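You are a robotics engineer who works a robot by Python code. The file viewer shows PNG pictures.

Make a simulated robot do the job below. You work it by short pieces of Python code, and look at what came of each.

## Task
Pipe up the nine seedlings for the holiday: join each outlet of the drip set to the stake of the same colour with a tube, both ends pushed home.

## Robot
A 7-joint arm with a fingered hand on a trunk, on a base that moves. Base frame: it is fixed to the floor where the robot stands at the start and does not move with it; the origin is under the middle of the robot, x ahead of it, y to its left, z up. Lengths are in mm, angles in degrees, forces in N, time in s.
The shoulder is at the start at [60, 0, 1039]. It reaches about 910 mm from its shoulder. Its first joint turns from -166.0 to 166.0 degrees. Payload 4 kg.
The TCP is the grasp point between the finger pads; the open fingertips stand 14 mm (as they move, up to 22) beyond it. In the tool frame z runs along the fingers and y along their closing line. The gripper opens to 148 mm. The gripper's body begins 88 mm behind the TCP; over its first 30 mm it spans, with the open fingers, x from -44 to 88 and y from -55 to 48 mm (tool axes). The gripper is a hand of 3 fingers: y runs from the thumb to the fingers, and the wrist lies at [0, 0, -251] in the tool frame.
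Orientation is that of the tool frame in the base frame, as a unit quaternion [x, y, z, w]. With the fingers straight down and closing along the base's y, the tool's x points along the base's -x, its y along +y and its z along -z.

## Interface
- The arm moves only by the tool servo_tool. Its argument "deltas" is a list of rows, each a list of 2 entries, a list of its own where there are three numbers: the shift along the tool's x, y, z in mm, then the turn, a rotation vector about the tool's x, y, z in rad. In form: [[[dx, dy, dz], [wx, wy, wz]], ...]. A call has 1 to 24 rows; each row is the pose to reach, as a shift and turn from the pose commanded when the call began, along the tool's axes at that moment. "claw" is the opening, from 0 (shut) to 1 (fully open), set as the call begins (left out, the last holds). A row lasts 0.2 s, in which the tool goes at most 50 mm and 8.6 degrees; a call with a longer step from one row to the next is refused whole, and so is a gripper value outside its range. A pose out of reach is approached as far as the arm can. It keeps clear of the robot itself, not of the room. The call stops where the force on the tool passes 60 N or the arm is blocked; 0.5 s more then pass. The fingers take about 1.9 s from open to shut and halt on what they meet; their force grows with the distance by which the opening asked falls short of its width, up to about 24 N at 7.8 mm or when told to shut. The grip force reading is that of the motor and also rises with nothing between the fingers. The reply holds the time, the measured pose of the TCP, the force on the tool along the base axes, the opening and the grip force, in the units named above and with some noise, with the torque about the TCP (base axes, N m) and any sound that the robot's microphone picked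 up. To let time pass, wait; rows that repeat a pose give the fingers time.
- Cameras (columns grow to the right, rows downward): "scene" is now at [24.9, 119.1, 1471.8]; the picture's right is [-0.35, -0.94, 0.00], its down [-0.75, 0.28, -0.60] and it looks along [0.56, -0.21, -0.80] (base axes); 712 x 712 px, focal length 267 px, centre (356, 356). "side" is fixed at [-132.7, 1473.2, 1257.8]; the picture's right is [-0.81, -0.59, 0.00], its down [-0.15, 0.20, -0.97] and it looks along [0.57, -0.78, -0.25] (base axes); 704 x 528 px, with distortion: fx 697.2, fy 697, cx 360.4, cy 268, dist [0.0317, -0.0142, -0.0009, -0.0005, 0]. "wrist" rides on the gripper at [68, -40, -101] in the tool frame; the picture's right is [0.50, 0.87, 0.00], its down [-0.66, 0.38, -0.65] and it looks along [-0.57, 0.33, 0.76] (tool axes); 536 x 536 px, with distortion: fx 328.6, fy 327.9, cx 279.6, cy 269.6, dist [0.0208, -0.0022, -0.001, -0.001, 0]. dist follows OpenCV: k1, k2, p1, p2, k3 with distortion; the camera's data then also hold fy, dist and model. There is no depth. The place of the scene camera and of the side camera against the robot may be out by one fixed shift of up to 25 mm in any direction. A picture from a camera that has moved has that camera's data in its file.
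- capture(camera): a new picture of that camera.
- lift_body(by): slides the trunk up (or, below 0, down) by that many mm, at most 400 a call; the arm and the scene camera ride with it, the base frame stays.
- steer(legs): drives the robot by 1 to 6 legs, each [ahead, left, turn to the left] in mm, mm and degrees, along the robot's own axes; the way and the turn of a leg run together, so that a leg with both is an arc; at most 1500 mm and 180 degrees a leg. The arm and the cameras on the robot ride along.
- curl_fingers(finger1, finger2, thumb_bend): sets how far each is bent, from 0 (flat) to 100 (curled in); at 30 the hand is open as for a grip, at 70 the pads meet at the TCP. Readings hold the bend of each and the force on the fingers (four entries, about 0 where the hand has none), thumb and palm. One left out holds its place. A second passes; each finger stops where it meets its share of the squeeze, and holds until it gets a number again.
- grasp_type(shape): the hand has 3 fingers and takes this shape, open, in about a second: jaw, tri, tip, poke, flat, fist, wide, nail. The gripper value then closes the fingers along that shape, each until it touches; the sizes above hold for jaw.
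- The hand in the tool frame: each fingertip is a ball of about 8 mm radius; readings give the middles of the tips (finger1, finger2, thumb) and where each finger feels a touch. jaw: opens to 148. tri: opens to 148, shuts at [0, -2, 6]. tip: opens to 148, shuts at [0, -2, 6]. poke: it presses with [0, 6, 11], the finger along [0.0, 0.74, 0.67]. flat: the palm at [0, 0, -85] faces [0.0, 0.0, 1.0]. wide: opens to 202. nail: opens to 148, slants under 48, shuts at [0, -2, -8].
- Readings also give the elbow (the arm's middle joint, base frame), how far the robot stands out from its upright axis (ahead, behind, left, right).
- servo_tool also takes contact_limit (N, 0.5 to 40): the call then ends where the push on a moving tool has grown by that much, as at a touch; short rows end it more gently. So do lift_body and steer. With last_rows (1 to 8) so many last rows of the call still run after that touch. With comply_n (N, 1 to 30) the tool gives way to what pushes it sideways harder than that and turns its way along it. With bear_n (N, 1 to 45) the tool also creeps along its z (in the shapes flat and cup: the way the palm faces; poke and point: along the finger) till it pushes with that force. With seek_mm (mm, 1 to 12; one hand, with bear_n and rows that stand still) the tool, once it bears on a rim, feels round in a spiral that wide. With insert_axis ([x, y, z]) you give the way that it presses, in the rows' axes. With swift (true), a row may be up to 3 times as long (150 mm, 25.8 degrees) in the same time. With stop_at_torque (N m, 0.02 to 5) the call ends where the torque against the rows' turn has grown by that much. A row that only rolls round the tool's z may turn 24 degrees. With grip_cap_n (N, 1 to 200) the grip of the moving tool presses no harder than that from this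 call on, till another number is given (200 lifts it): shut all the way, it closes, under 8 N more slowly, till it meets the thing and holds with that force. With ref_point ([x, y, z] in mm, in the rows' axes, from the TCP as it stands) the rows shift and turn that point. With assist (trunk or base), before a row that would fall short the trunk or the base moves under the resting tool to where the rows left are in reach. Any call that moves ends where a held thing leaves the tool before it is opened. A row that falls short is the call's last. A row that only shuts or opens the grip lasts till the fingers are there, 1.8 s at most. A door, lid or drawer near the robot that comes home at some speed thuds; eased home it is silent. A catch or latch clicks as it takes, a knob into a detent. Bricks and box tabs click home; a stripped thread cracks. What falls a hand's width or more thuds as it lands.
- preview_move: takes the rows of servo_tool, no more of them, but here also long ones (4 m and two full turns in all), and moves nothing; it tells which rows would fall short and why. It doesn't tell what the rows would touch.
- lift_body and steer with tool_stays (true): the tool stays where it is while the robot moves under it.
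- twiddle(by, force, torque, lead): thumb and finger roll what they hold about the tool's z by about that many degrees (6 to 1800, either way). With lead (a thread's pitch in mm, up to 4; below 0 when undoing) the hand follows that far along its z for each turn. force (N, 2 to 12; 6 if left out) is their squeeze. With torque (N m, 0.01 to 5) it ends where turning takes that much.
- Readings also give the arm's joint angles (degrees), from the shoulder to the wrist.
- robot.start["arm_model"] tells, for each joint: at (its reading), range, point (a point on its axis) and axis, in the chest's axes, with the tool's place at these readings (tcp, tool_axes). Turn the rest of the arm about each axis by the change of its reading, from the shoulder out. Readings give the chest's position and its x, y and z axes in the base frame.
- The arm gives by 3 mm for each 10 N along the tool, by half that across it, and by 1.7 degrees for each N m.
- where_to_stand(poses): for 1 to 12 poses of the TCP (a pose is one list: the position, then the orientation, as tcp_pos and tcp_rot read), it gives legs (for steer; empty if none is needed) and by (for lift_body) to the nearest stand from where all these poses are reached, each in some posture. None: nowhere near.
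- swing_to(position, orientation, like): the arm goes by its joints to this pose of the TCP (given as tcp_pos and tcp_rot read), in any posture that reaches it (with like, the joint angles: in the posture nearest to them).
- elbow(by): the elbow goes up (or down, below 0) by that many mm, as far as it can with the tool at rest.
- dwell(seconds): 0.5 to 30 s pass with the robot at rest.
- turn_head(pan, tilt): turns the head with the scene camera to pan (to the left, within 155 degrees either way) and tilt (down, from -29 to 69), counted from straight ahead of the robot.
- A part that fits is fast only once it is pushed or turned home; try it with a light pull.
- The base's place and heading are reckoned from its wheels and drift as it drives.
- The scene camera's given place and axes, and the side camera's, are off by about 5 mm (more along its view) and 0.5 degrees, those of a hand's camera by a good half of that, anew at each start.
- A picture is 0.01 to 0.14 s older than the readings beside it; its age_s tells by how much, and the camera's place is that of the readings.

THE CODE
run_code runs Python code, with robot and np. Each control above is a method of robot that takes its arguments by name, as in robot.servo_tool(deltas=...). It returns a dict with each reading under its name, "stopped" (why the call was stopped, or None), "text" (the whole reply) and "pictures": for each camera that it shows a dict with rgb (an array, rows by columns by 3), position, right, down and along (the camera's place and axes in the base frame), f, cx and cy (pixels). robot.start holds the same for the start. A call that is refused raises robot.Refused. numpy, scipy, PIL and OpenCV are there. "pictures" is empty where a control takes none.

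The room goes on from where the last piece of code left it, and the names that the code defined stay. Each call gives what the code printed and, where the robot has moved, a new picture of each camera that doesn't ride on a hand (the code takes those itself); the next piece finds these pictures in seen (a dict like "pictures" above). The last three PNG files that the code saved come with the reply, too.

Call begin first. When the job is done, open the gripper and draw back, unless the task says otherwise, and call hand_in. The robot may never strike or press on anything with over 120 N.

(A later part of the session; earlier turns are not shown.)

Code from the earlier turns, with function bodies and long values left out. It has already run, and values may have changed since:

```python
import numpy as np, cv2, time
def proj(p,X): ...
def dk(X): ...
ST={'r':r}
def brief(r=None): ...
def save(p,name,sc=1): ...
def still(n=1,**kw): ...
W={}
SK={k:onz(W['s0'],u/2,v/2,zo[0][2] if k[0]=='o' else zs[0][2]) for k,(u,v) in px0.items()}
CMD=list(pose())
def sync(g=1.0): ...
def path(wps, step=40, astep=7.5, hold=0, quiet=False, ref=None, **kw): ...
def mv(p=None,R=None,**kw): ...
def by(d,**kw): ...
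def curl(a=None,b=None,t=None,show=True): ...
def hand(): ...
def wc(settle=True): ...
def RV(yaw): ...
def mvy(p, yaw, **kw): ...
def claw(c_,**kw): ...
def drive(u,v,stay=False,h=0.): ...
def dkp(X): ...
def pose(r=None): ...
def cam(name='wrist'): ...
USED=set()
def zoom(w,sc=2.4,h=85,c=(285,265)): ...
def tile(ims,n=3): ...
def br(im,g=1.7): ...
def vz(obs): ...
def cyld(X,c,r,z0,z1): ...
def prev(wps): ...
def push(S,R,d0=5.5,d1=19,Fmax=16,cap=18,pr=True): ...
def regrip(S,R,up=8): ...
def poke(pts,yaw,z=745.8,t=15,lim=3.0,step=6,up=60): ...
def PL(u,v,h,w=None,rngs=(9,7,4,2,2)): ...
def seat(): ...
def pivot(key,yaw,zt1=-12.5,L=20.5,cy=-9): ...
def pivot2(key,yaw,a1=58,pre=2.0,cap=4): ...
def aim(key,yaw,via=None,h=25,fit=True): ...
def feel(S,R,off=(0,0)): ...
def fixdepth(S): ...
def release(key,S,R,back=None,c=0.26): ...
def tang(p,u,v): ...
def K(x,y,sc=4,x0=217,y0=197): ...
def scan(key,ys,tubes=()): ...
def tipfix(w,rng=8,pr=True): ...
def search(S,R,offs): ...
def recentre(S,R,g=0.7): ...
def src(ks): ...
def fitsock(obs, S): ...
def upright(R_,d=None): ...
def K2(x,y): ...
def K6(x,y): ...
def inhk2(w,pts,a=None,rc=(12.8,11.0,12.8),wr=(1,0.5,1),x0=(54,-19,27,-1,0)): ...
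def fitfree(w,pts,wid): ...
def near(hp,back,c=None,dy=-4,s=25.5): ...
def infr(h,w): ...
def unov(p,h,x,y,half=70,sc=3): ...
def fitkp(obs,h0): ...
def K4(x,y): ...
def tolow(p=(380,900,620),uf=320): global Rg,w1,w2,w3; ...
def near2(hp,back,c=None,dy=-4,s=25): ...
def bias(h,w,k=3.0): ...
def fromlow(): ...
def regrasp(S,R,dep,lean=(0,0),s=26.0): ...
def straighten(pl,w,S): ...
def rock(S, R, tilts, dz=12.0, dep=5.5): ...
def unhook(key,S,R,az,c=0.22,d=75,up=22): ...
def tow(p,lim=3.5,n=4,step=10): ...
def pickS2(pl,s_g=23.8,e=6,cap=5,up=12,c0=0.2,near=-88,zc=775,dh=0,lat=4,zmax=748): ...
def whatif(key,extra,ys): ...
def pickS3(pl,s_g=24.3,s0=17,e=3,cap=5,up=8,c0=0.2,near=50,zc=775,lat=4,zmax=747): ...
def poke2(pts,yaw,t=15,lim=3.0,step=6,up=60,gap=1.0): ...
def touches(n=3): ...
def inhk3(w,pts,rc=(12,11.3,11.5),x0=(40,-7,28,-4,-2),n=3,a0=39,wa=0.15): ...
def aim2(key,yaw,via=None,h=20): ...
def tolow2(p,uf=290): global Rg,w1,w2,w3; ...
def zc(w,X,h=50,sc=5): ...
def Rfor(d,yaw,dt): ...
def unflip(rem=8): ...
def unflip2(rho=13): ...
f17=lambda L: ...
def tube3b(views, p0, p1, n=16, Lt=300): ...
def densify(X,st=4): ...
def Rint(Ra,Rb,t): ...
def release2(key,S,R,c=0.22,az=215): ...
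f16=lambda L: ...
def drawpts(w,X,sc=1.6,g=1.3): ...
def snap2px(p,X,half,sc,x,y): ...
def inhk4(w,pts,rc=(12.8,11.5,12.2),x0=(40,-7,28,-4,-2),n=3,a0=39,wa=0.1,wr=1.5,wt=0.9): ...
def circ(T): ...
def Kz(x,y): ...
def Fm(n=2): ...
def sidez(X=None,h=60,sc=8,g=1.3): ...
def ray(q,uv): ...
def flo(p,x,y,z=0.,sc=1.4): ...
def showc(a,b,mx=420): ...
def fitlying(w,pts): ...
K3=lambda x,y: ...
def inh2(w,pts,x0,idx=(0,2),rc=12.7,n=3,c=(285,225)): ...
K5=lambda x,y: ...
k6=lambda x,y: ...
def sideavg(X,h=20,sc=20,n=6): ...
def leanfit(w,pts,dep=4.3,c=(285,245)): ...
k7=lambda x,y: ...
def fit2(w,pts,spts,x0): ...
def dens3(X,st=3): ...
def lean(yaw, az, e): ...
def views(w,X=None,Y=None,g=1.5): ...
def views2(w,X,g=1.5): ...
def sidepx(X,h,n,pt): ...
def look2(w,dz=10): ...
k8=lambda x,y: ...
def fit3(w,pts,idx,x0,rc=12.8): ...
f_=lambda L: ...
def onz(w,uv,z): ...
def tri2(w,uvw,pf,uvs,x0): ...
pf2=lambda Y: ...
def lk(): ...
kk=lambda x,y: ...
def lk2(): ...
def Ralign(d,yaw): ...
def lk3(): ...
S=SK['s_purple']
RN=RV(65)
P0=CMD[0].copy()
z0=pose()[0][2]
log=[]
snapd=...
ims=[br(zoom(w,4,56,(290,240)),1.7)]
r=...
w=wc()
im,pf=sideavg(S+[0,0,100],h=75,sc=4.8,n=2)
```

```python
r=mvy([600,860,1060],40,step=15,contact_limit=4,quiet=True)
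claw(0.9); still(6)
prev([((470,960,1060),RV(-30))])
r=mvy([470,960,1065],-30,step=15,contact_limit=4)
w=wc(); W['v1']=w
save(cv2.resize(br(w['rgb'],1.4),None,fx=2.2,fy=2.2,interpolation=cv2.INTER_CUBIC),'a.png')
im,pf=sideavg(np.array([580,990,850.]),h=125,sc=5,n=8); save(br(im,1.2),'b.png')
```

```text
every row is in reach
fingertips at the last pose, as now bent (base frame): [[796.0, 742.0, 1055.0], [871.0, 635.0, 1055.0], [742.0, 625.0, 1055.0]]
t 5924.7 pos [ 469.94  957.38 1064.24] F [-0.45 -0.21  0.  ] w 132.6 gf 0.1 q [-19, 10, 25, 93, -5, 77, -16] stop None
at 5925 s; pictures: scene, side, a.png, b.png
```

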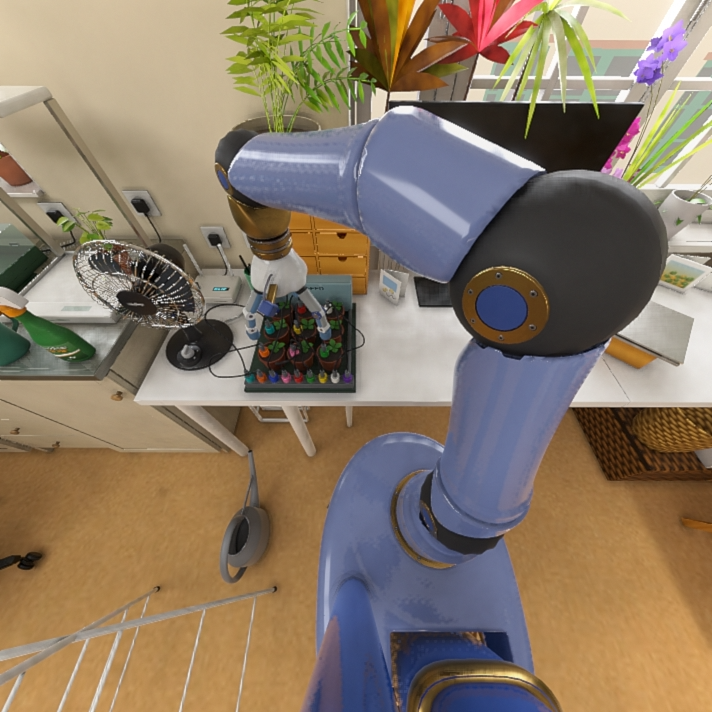

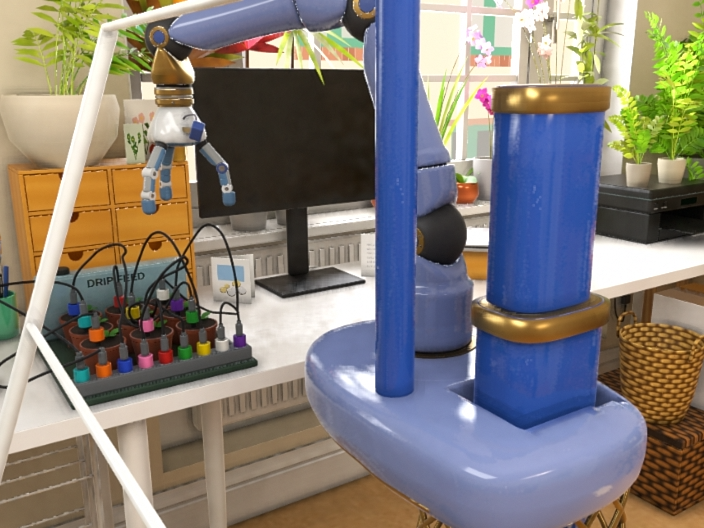

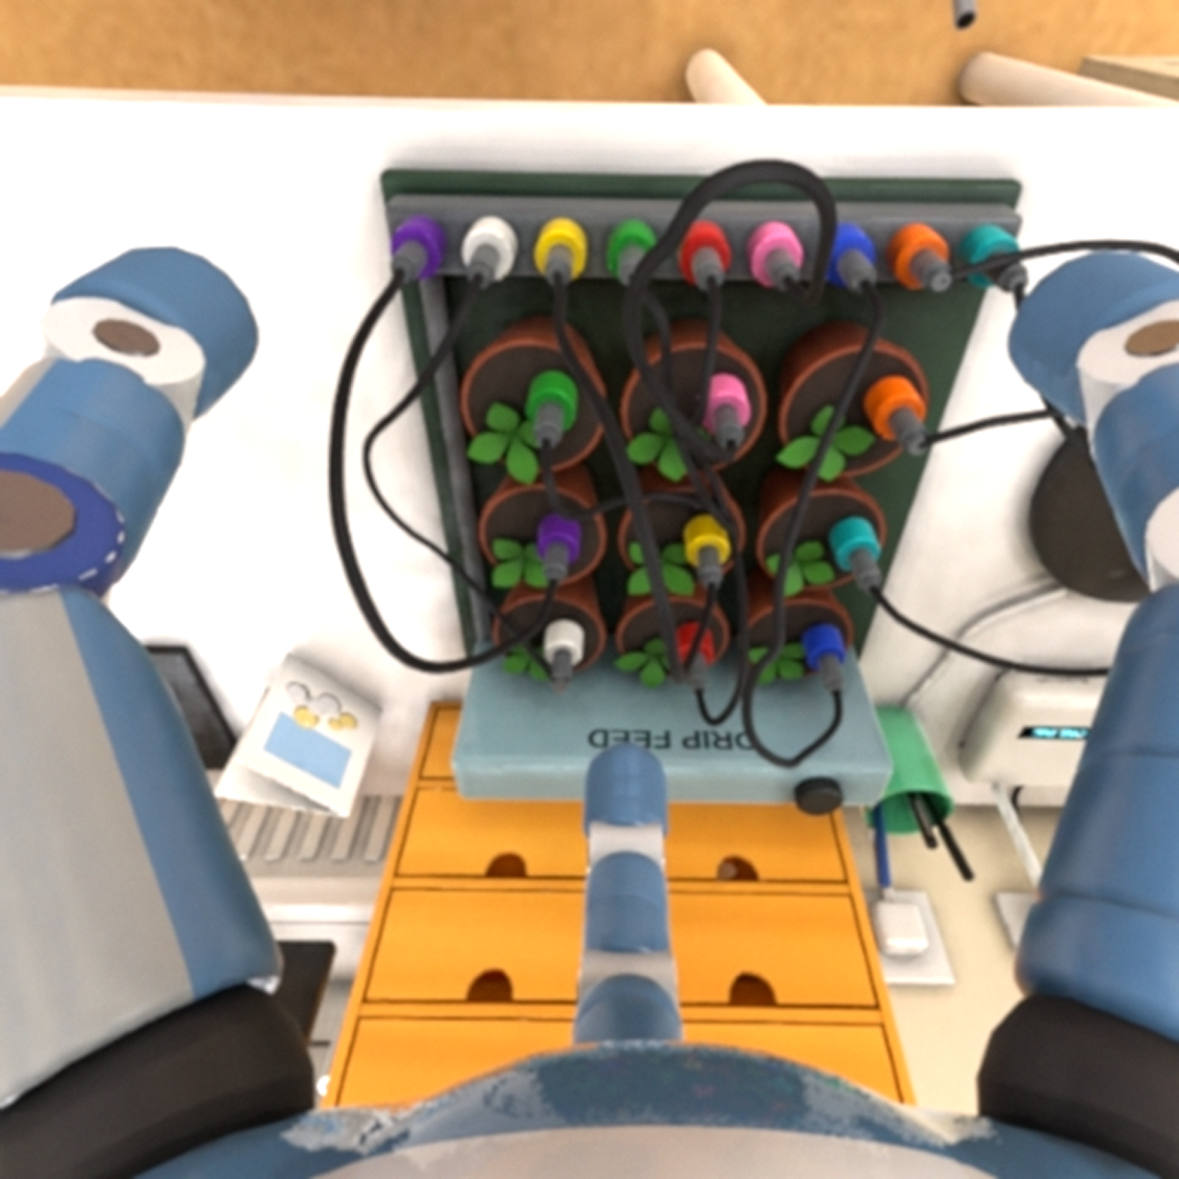

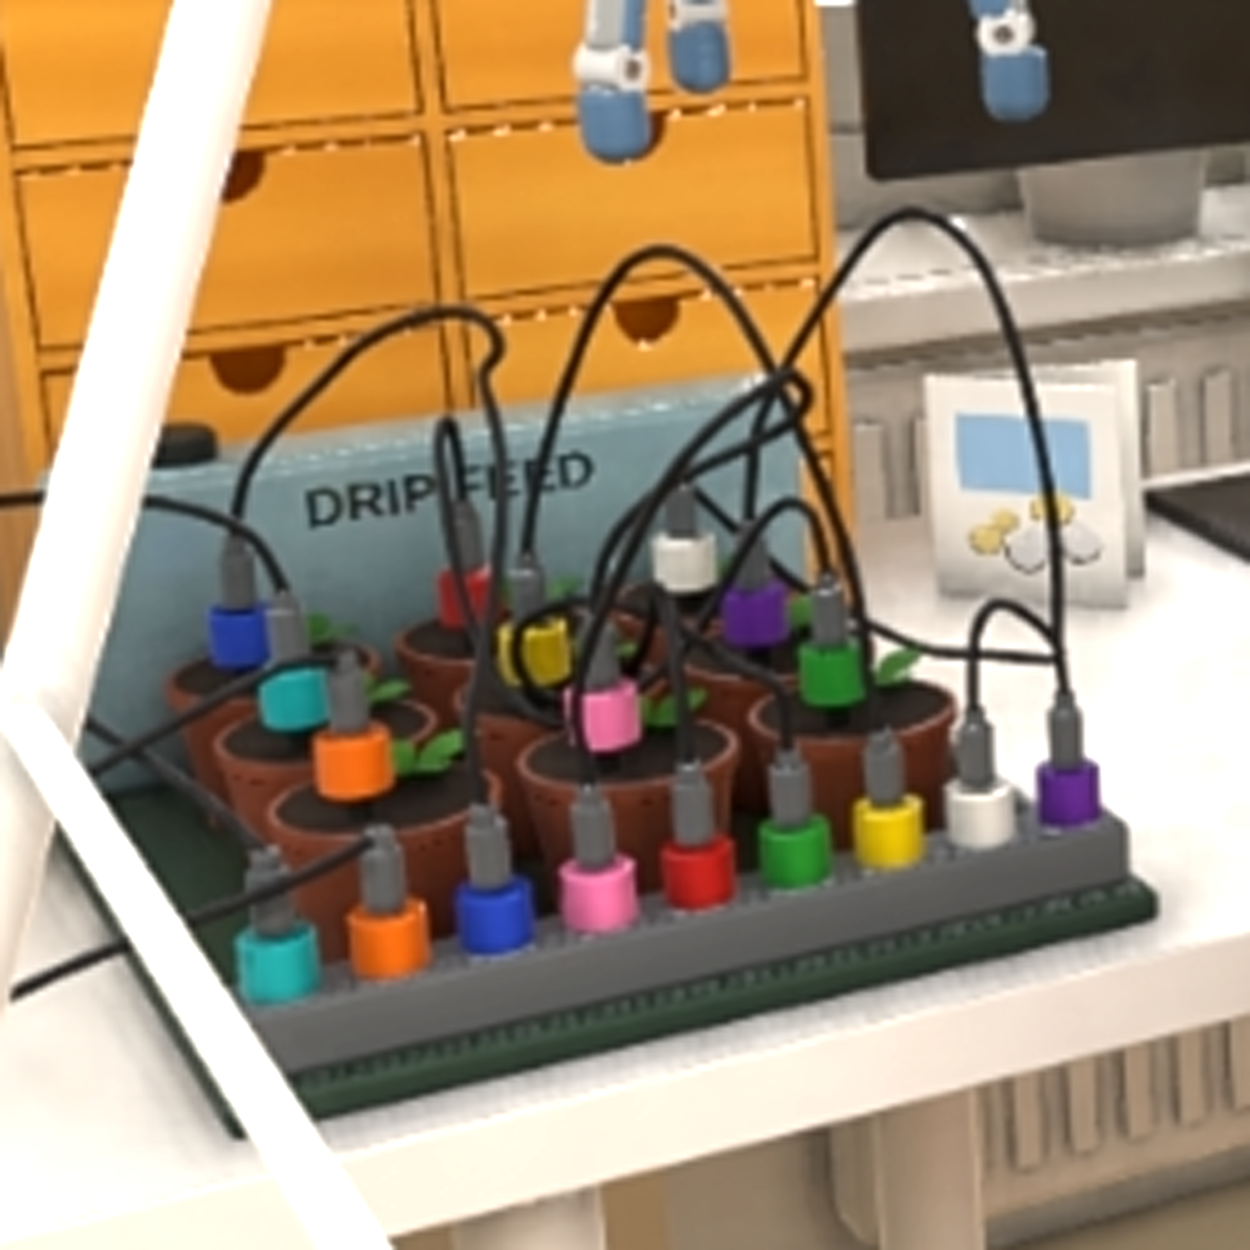

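```python
ps=cam('scene')
for uv in ((275,590),(157,590)):
    print('rack foot',onz(ps,uv,0).round(0))
print({k:SK[k].round(0) for k in SK if k[0]=='o'})
r=mvy([470,860,1075],-30,step=15,contact_limit=4,quiet=True)
drive(-120,700); brief()
RL=lean(-30,180,35)
prev([((330,900,1000),RV(-30)),((340,960,860),lean(-30,180,25)),((385,1000,805),RL)])
```

```text
rack foot [ -34. 1178.    0.]
rack foot [ -28. 1665.    0.]
{'o_purple': array([500., 853., 794.]), 'o_white': array([499., 888., 794.]), 'o_yellow': array([499., 923., 794.]), 'o_green': array([499., 958., 794.]), 'o_red': array([499., 993., 794.]), 'o_pink': array([ 499., 1028.,  794.]), 'o_blue': array([ 499., 1064.,  794.]), 'o_orange': array([ 499., 1099.,  794.]), 'o_teal': array([ 499., 1134.,  794.])}
base (array([-120.38,  701.11]), -0.8388828810360032) None
t 5931.9 pos [ 259.87  869.31 1075.54] F [-0.02  0.76  0.3 ] w 132.6 gf 0.1 q [-10, 0, 19, 103, 0, 78, -32] stop None 
every row is in reach
fingertips at the last pose, as now bent (base frame): [[745.0, 811.0, 780.0], [801.0, 713.0, 845.0], [691.0, 694.0, 780.0]]
at 5932 s; pictures: scene, side
```

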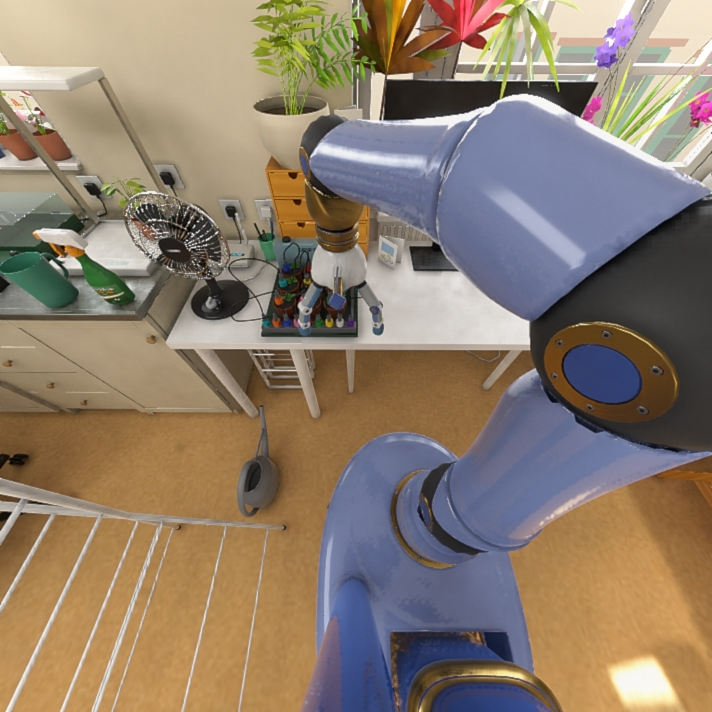

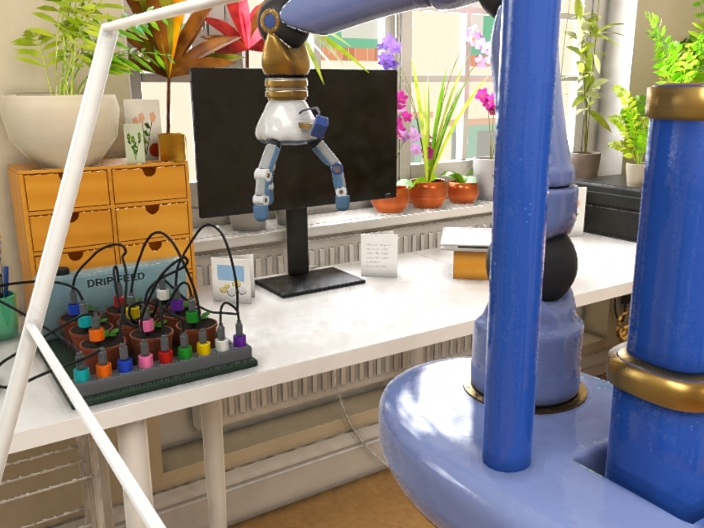

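```python
r=path([((290,900,1000),RV(-30)),((315,960,860),lean(-30,180,25)),((370,1010,805),RL)],step=12,astep=4,contact_limit=3)
def wavg(n=5):
    w=wc(); a=[w['rgb'].astype(float)]+[cam('wrist')['rgb'].astype(float) for i in range(n-1)]
    w['rgb']=np.mean(a,0).astype(np.uint8); return w
w=wavg(); W['v2']=w
im=cv2.rotate(br(w['rgb'],1.3),cv2.ROTATE_180)
save(cv2.resize(im,None,fx=2.4,fy=2.4,interpolation=cv2.INTER_CUBIC),'a.png')
```

```text
t 5946.1 pos [ 369.04 1011.21  806.14] F [-0.01 -0.45 -0.8 ] w 132.6 gf 0.1 q [-55, 37, -8, 114, -75, 22, 59] stop None
at 5947 s; pictures: scene, side, a.png
```

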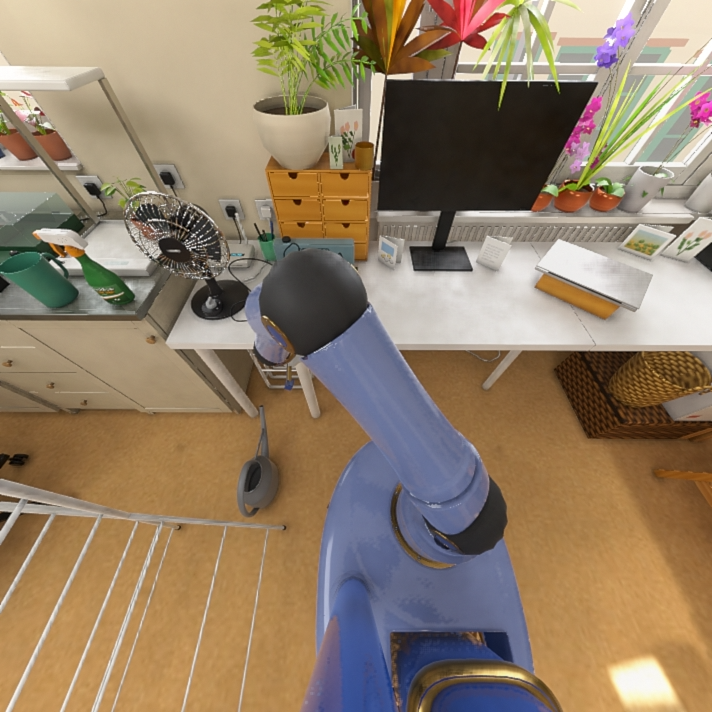

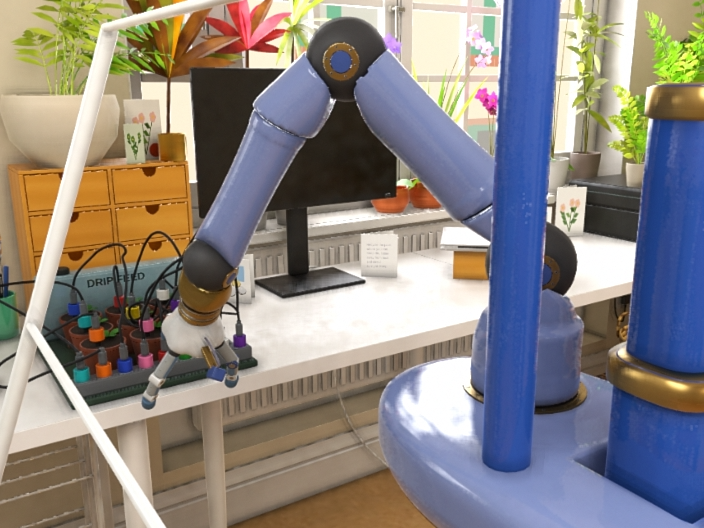

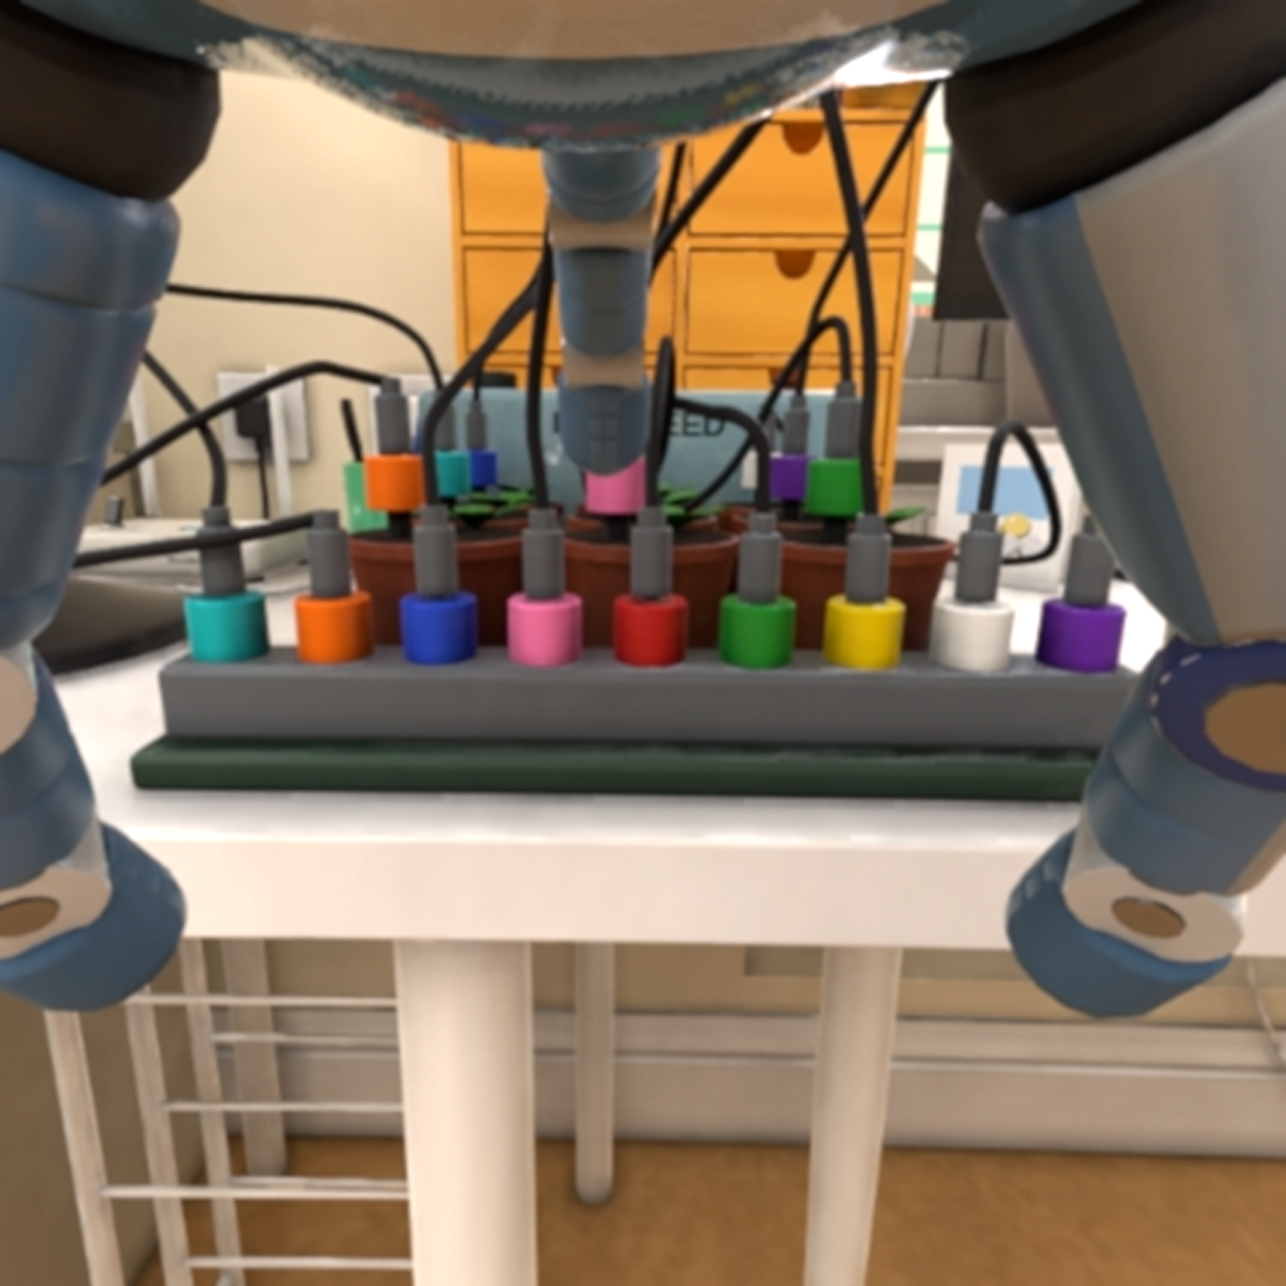

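```python
im=cv2.rotate(br(w['rgb'],1.7),cv2.ROTATE_180)
a=cv2.resize(im[200:280,65:290],None,fx=8,fy=8,interpolation=cv2.INTER_CUBIC); b=cv2.resize(im[200:280,250:475],None,fx=8,fy=8,interpolation=cv2.INTER_CUBIC)
save(np.vstack([a,b]),'a.png')
c=cv2.resize(im[148:222,145:370],None,fx=8,fy=8,interpolation=cv2.INTER_CUBIC); save(c,'b.png')
```

```text
at 5947 s; pictures: a.png, b.png
```

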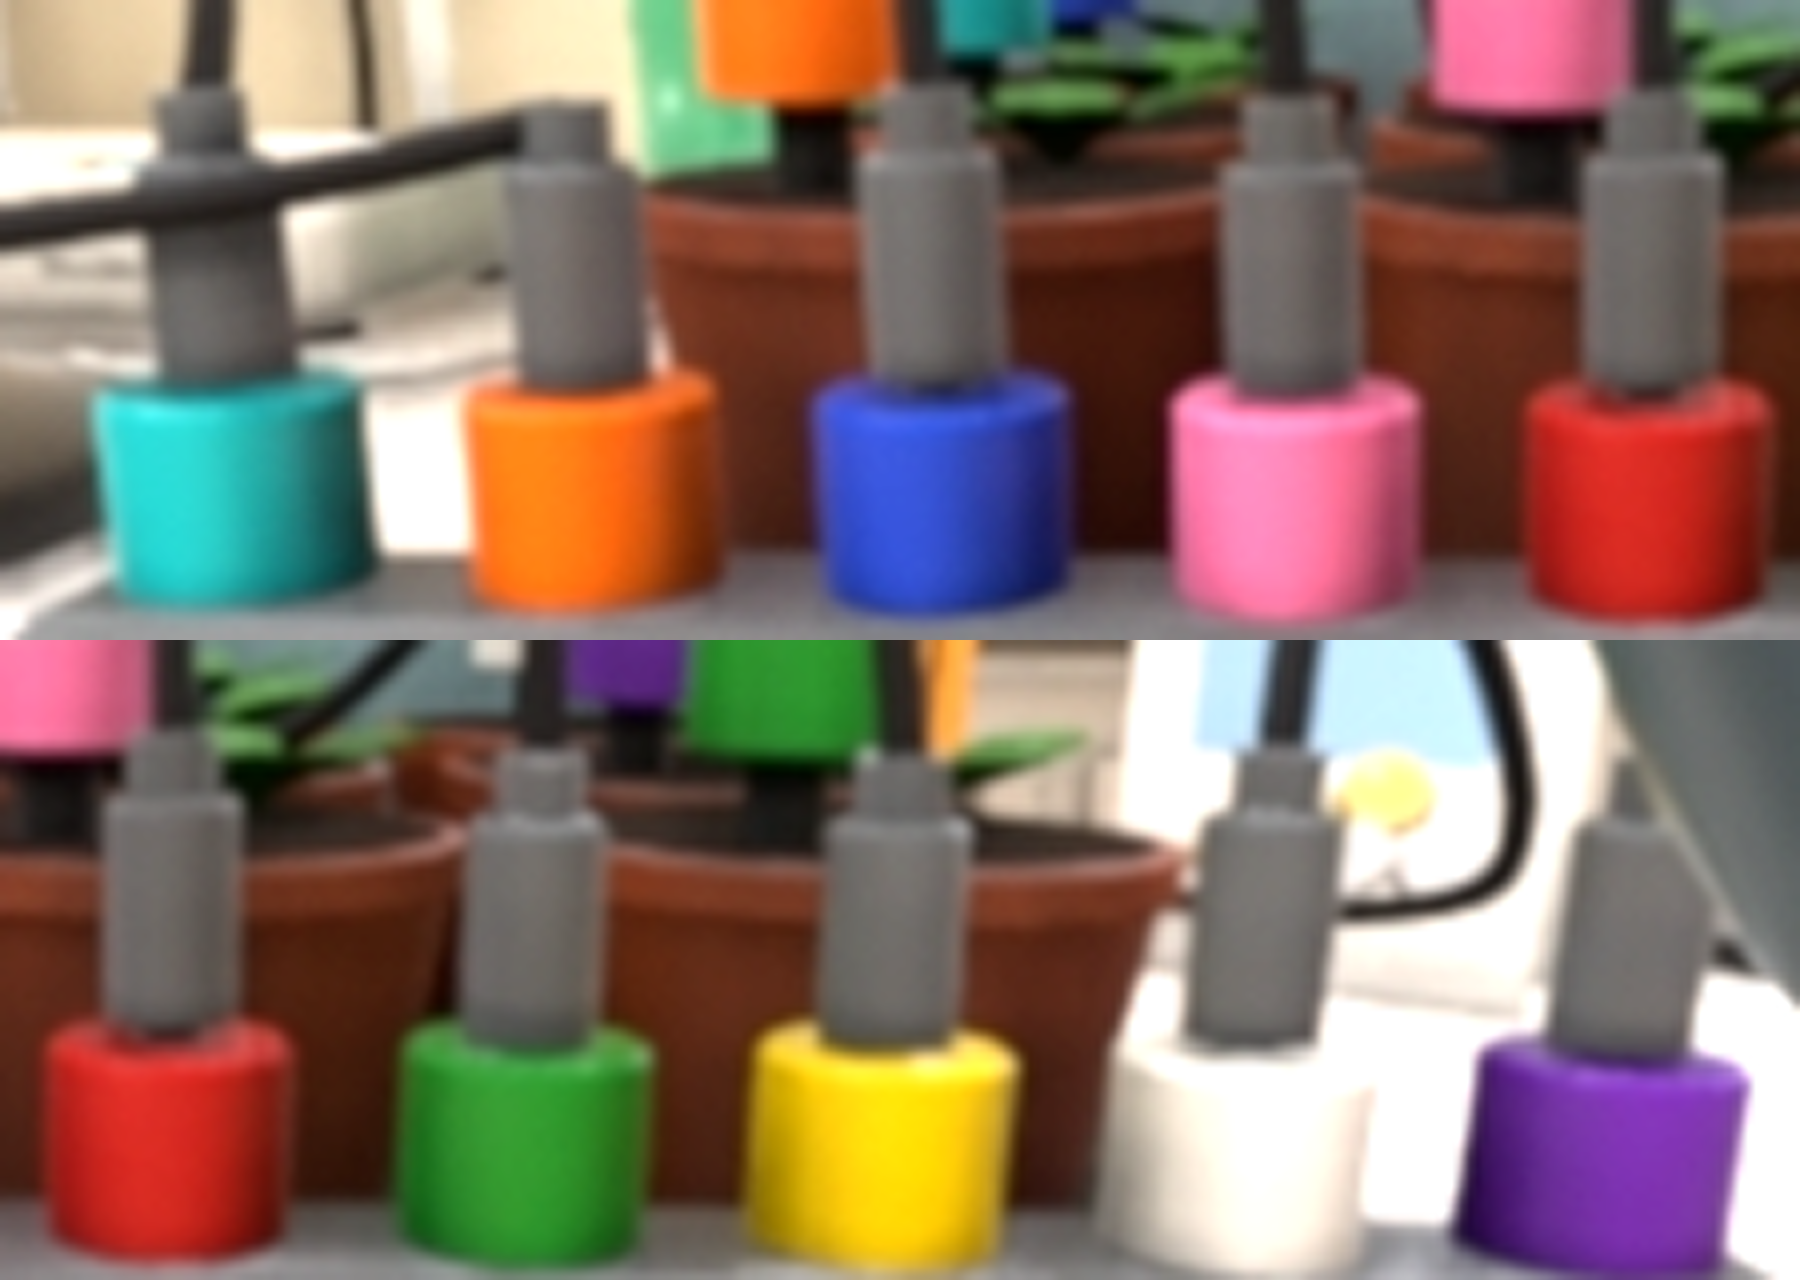

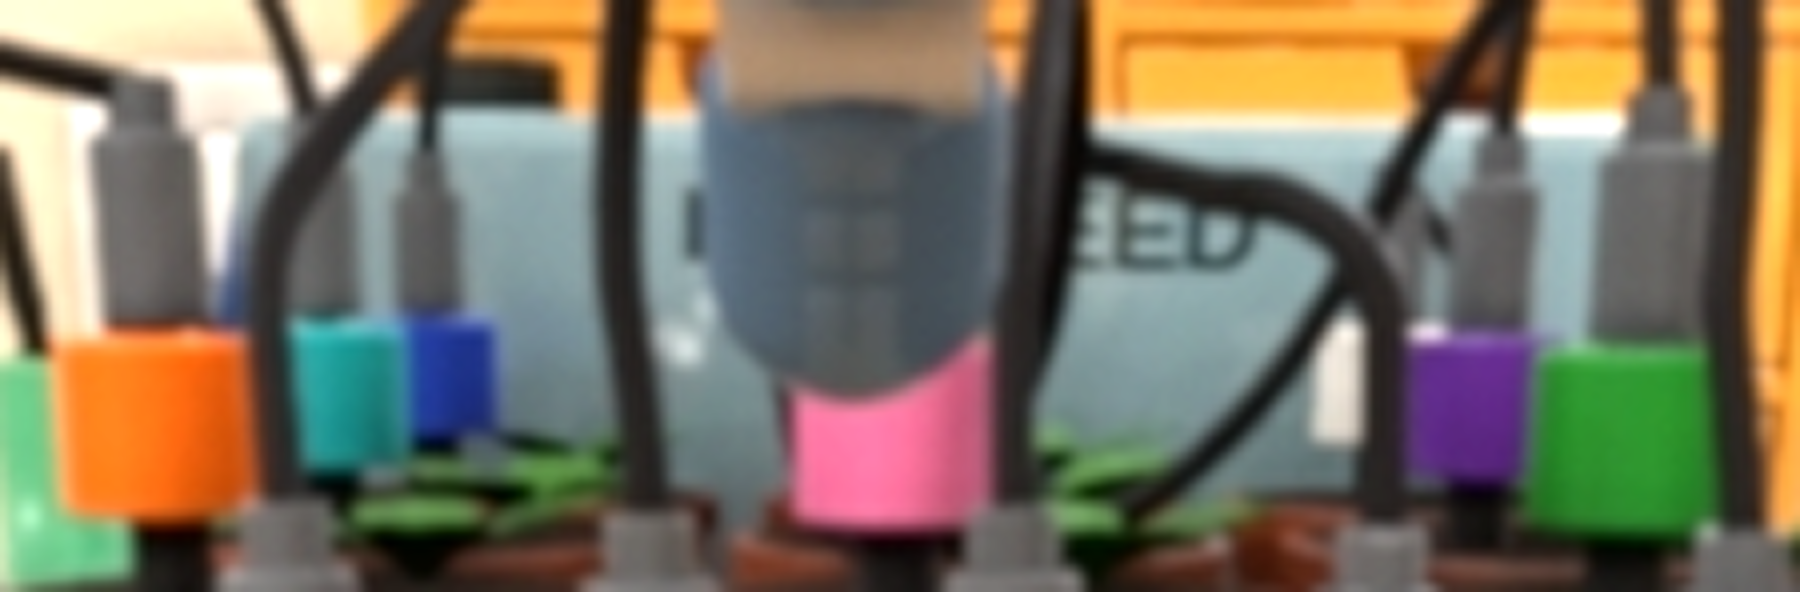

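```python
def rect(w,X,hw=13,z0=-22,z1=33,res=0.125):
    d=X-w['position']; d[2]=0; d/=np.linalg.norm(d); e=np.array([d[1],-d[0],0])
    xs=np.arange(-hw,hw,res); zs=np.arange(z1,z0,-res); A,Z_=np.meshgrid(xs,zs)
    P=X+A[...,None]*e+Z_[...,None]*np.array([0,0,1.])
    uv=proj(w,P.reshape(-1,3)).reshape(len(zs),len(xs),2).astype(np.float32)
    im=br(cv2.remap(w['rgb'],uv[...,0],uv[...,1],cv2.INTER_CUBIC),1.7).copy()
    for z in (0,21.5,27.8):
        y=int(round((z1-z)/res)); im[y,::4]=(255,255,0)
    return im
cols=['teal','orange','blue','pink','red','green','yellow','white','purple']
w=W['v2']; off=np.array([0,4.,0])
save(tile([rect(w,SK['o_'+c]+off,hw=16) for c in cols],5),'a.png')
r=path([((395,985,830),RL)],step=6,astep=4,contact_limit=2.5)
w=wavg(); W['v3']=w
save(cv2.resize(cv2.rotate(br(w['rgb'],1.5),cv2.ROTATE_180)[120:340,40:480],None,fx=4,fy=4,interpolation=cv2.INTER_CUBIC),'b.png')
```

```text
t 5948.7 pos [395.45 982.83 830.44] F [0.64 0.52 1.1 ] w 132.6 gf 0.1 q [-49, 33, -7, 114, -72, 20, 50] stop None
at 5949 s; pictures: scene, side, a.png, b.png
```

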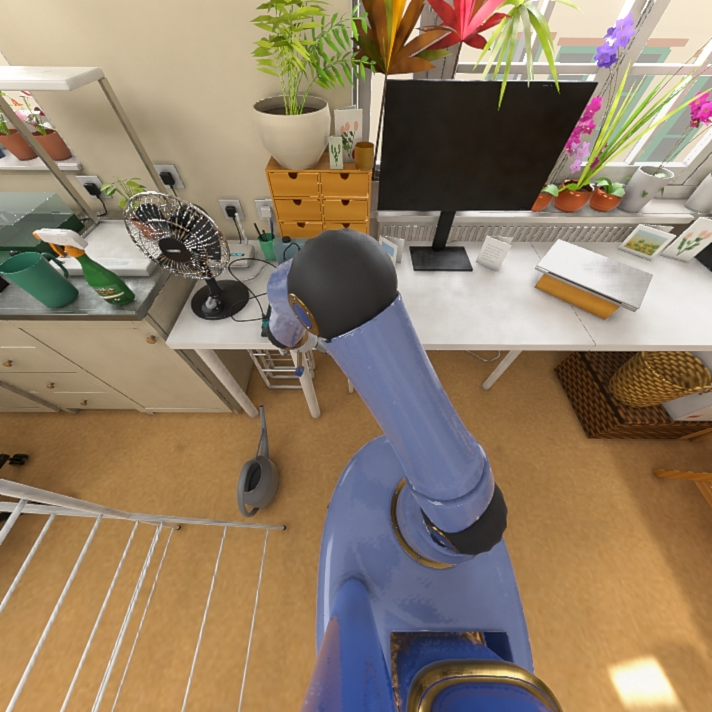

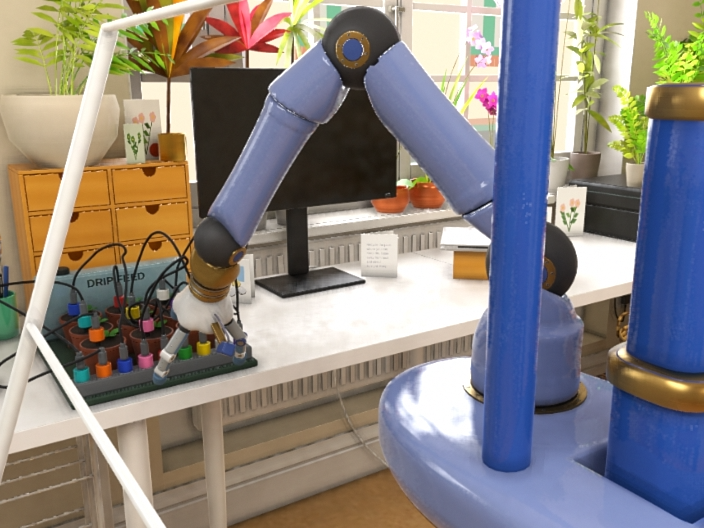

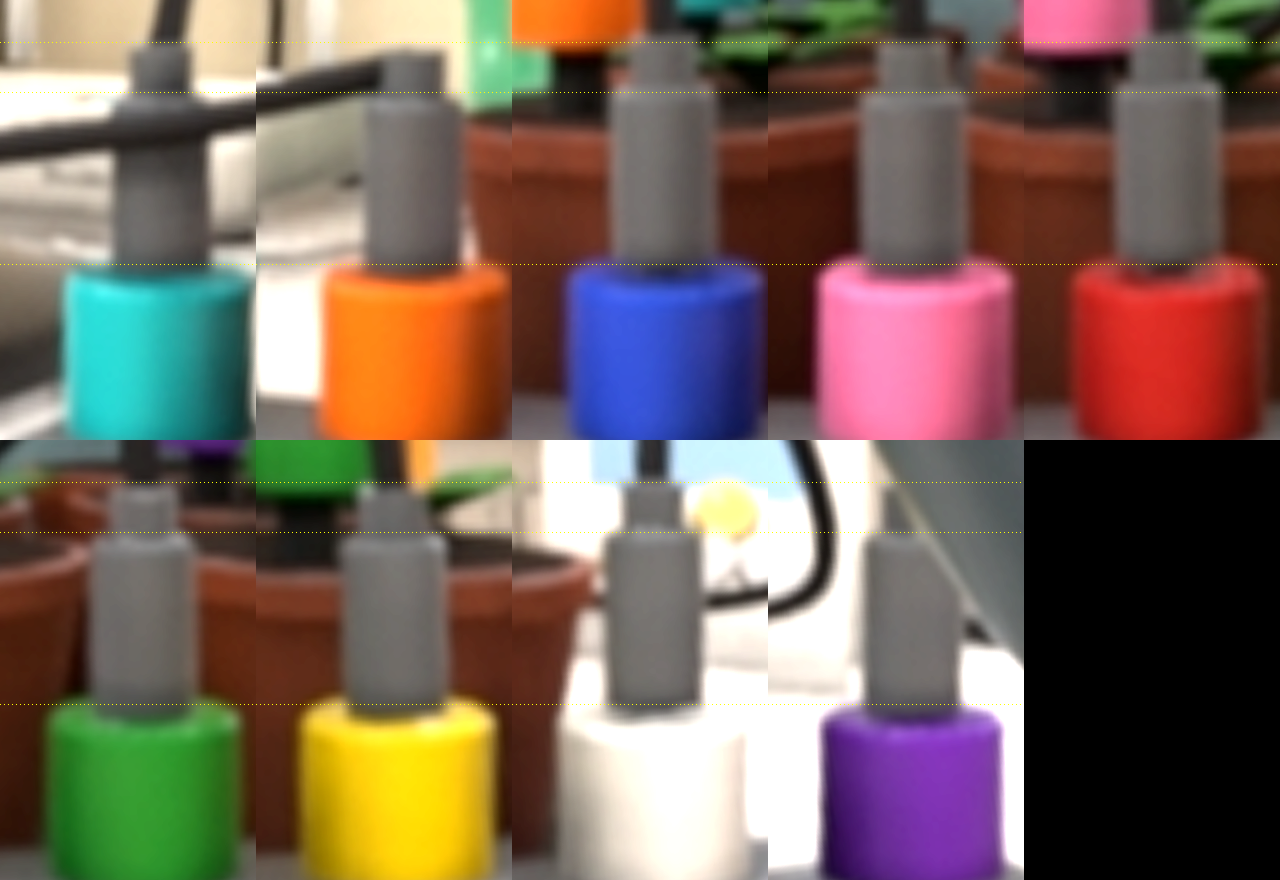

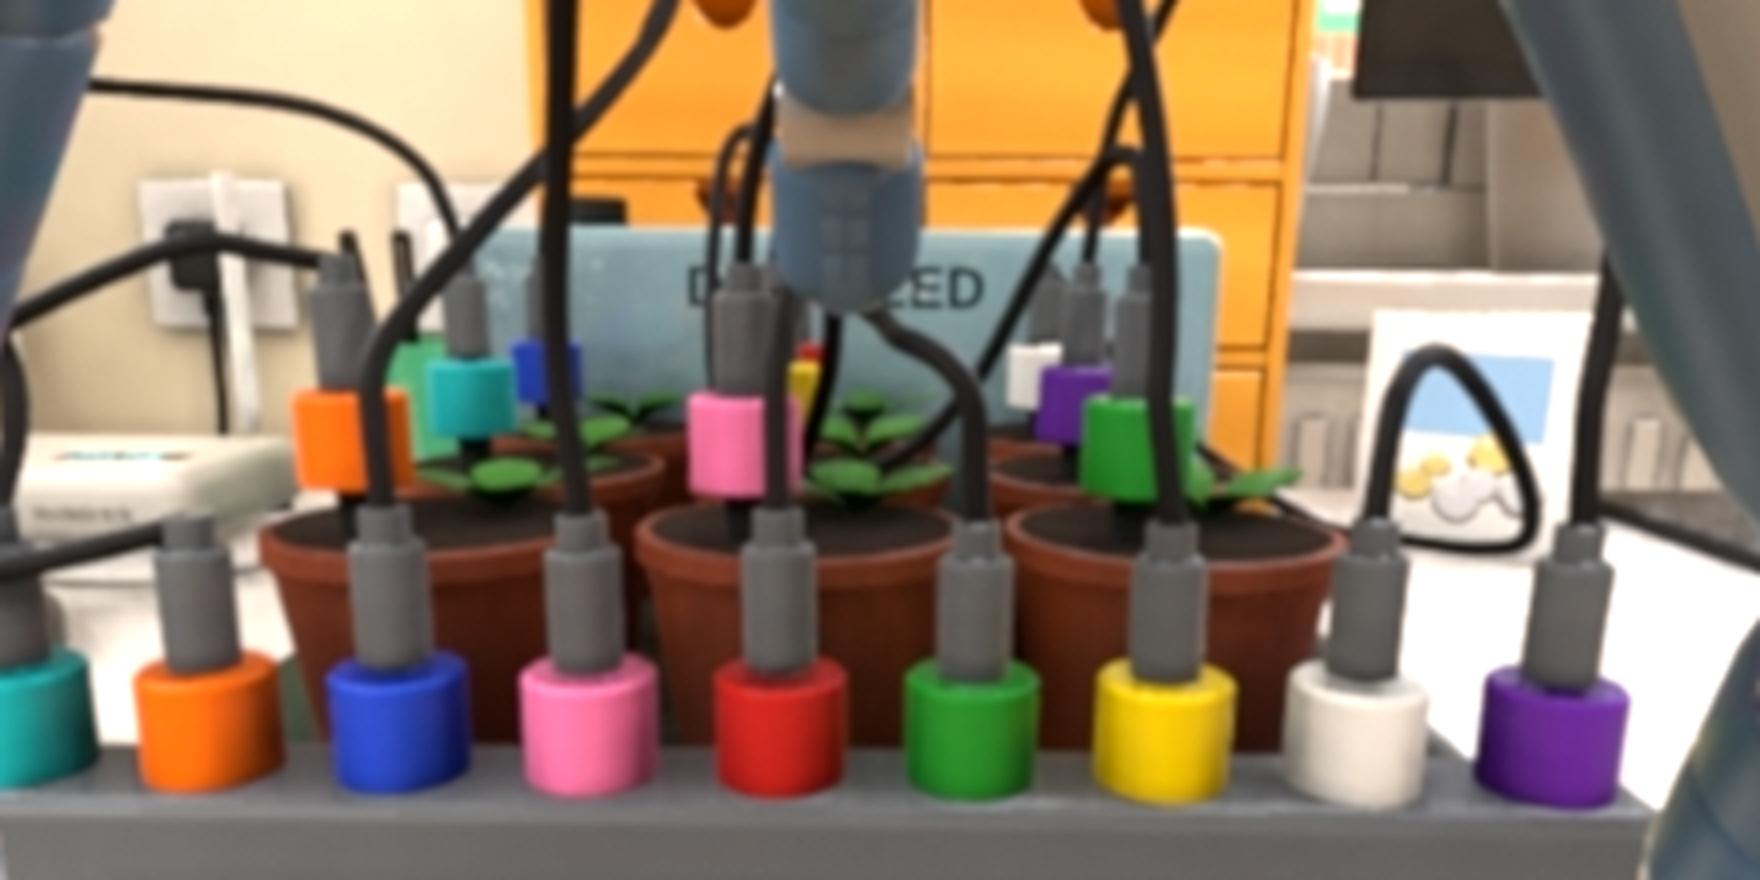

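```python
r=path([((345,985,830),RL)],step=10,contact_limit=3,quiet=True)
claw(0.12); still(8); curl(69.5,69.5,60)
RT=lean(0,180,68); GPT=np.array([0,-8.5,6.])
Xr=SK['o_red']+[0,4,17.5]; Xb=SK['o_blue']+[0,4,17.5]
prev([(Xr+[-110,0,20]-RT@GPT,RT),(Xr-RT@GPT,RT),(Xb-RT@GPT,RT)])
print(ST['r']['elbow'],dkp(ST['r']['elbow']))
```

```text
tips [[8.4, 5.2, 6.3], [-9.7, 4.5, 5.2], [-0.7, -26.8, 6.0]] ff [0.0, 0.0, 0.0, 0.0, 0.0, 0.0] gf 0.1 touch None F [-0.35  0.28  0.4 ]
every row is in reach
fingertips at the last pose, as now bent (base frame): [[878.0, 767.0, 805.0], [884.0, 765.0, 822.0], [868.0, 737.0, 813.0]]
[390.0, 752.2, 1298.4] [  59.77  860.96 1297.54]
at 5958 s; pictures: scene, side
```

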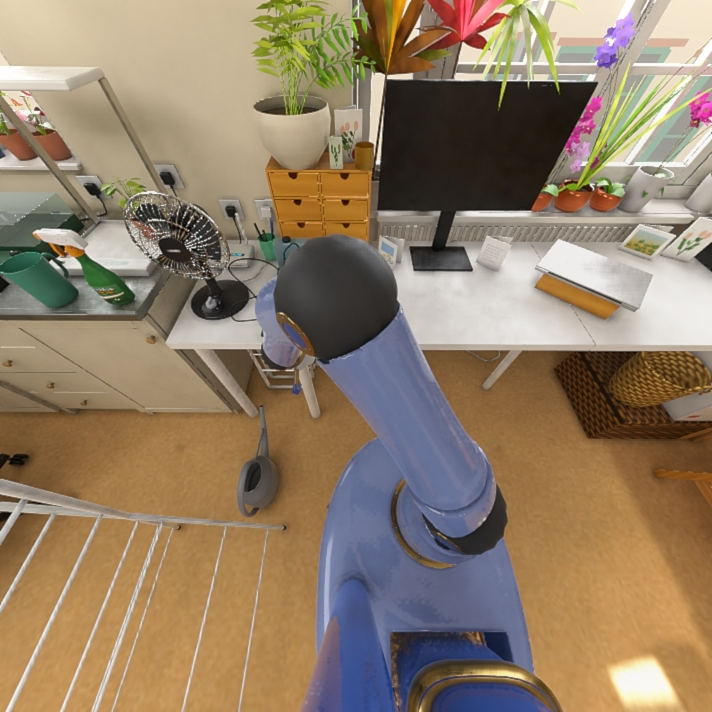

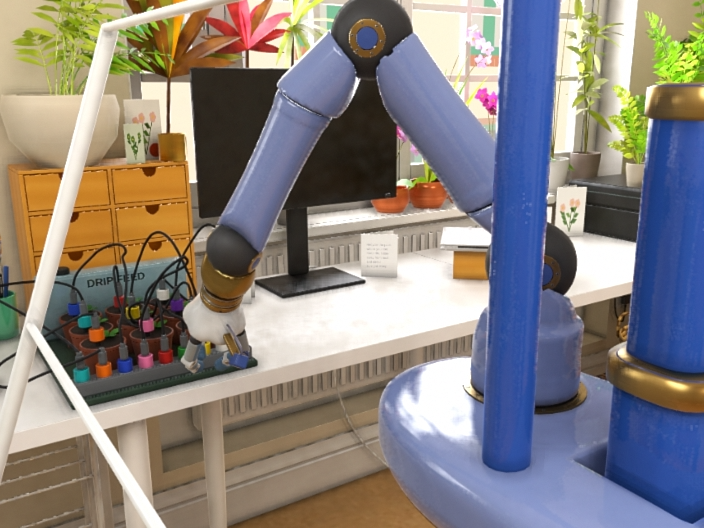

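```python
r=path([(Xr+[-110,0,22],lean(-15,180,50)),(Xr+[-75,0,14],RT)],ref=GPT,step=8,astep=3,contact_limit=3)
w=wavg(3); W['t1']=w
pts=[SK['o_'+c]+[0,4,z] for c in ('green','red','pink','blue') for z in (0,29)]
save(drawpts(w,pts,2.0,1.4),'a.png')
```

```text
t 5961.4 pos [ 420.81 1008.15  829.04] F [ 0.16 -0.59  1.  ] w 17.9 gf 0.1 q [-67, 49, -17, 117, -120, 50, 83] stop None
at 5962 s; pictures: scene, side, a.png
```

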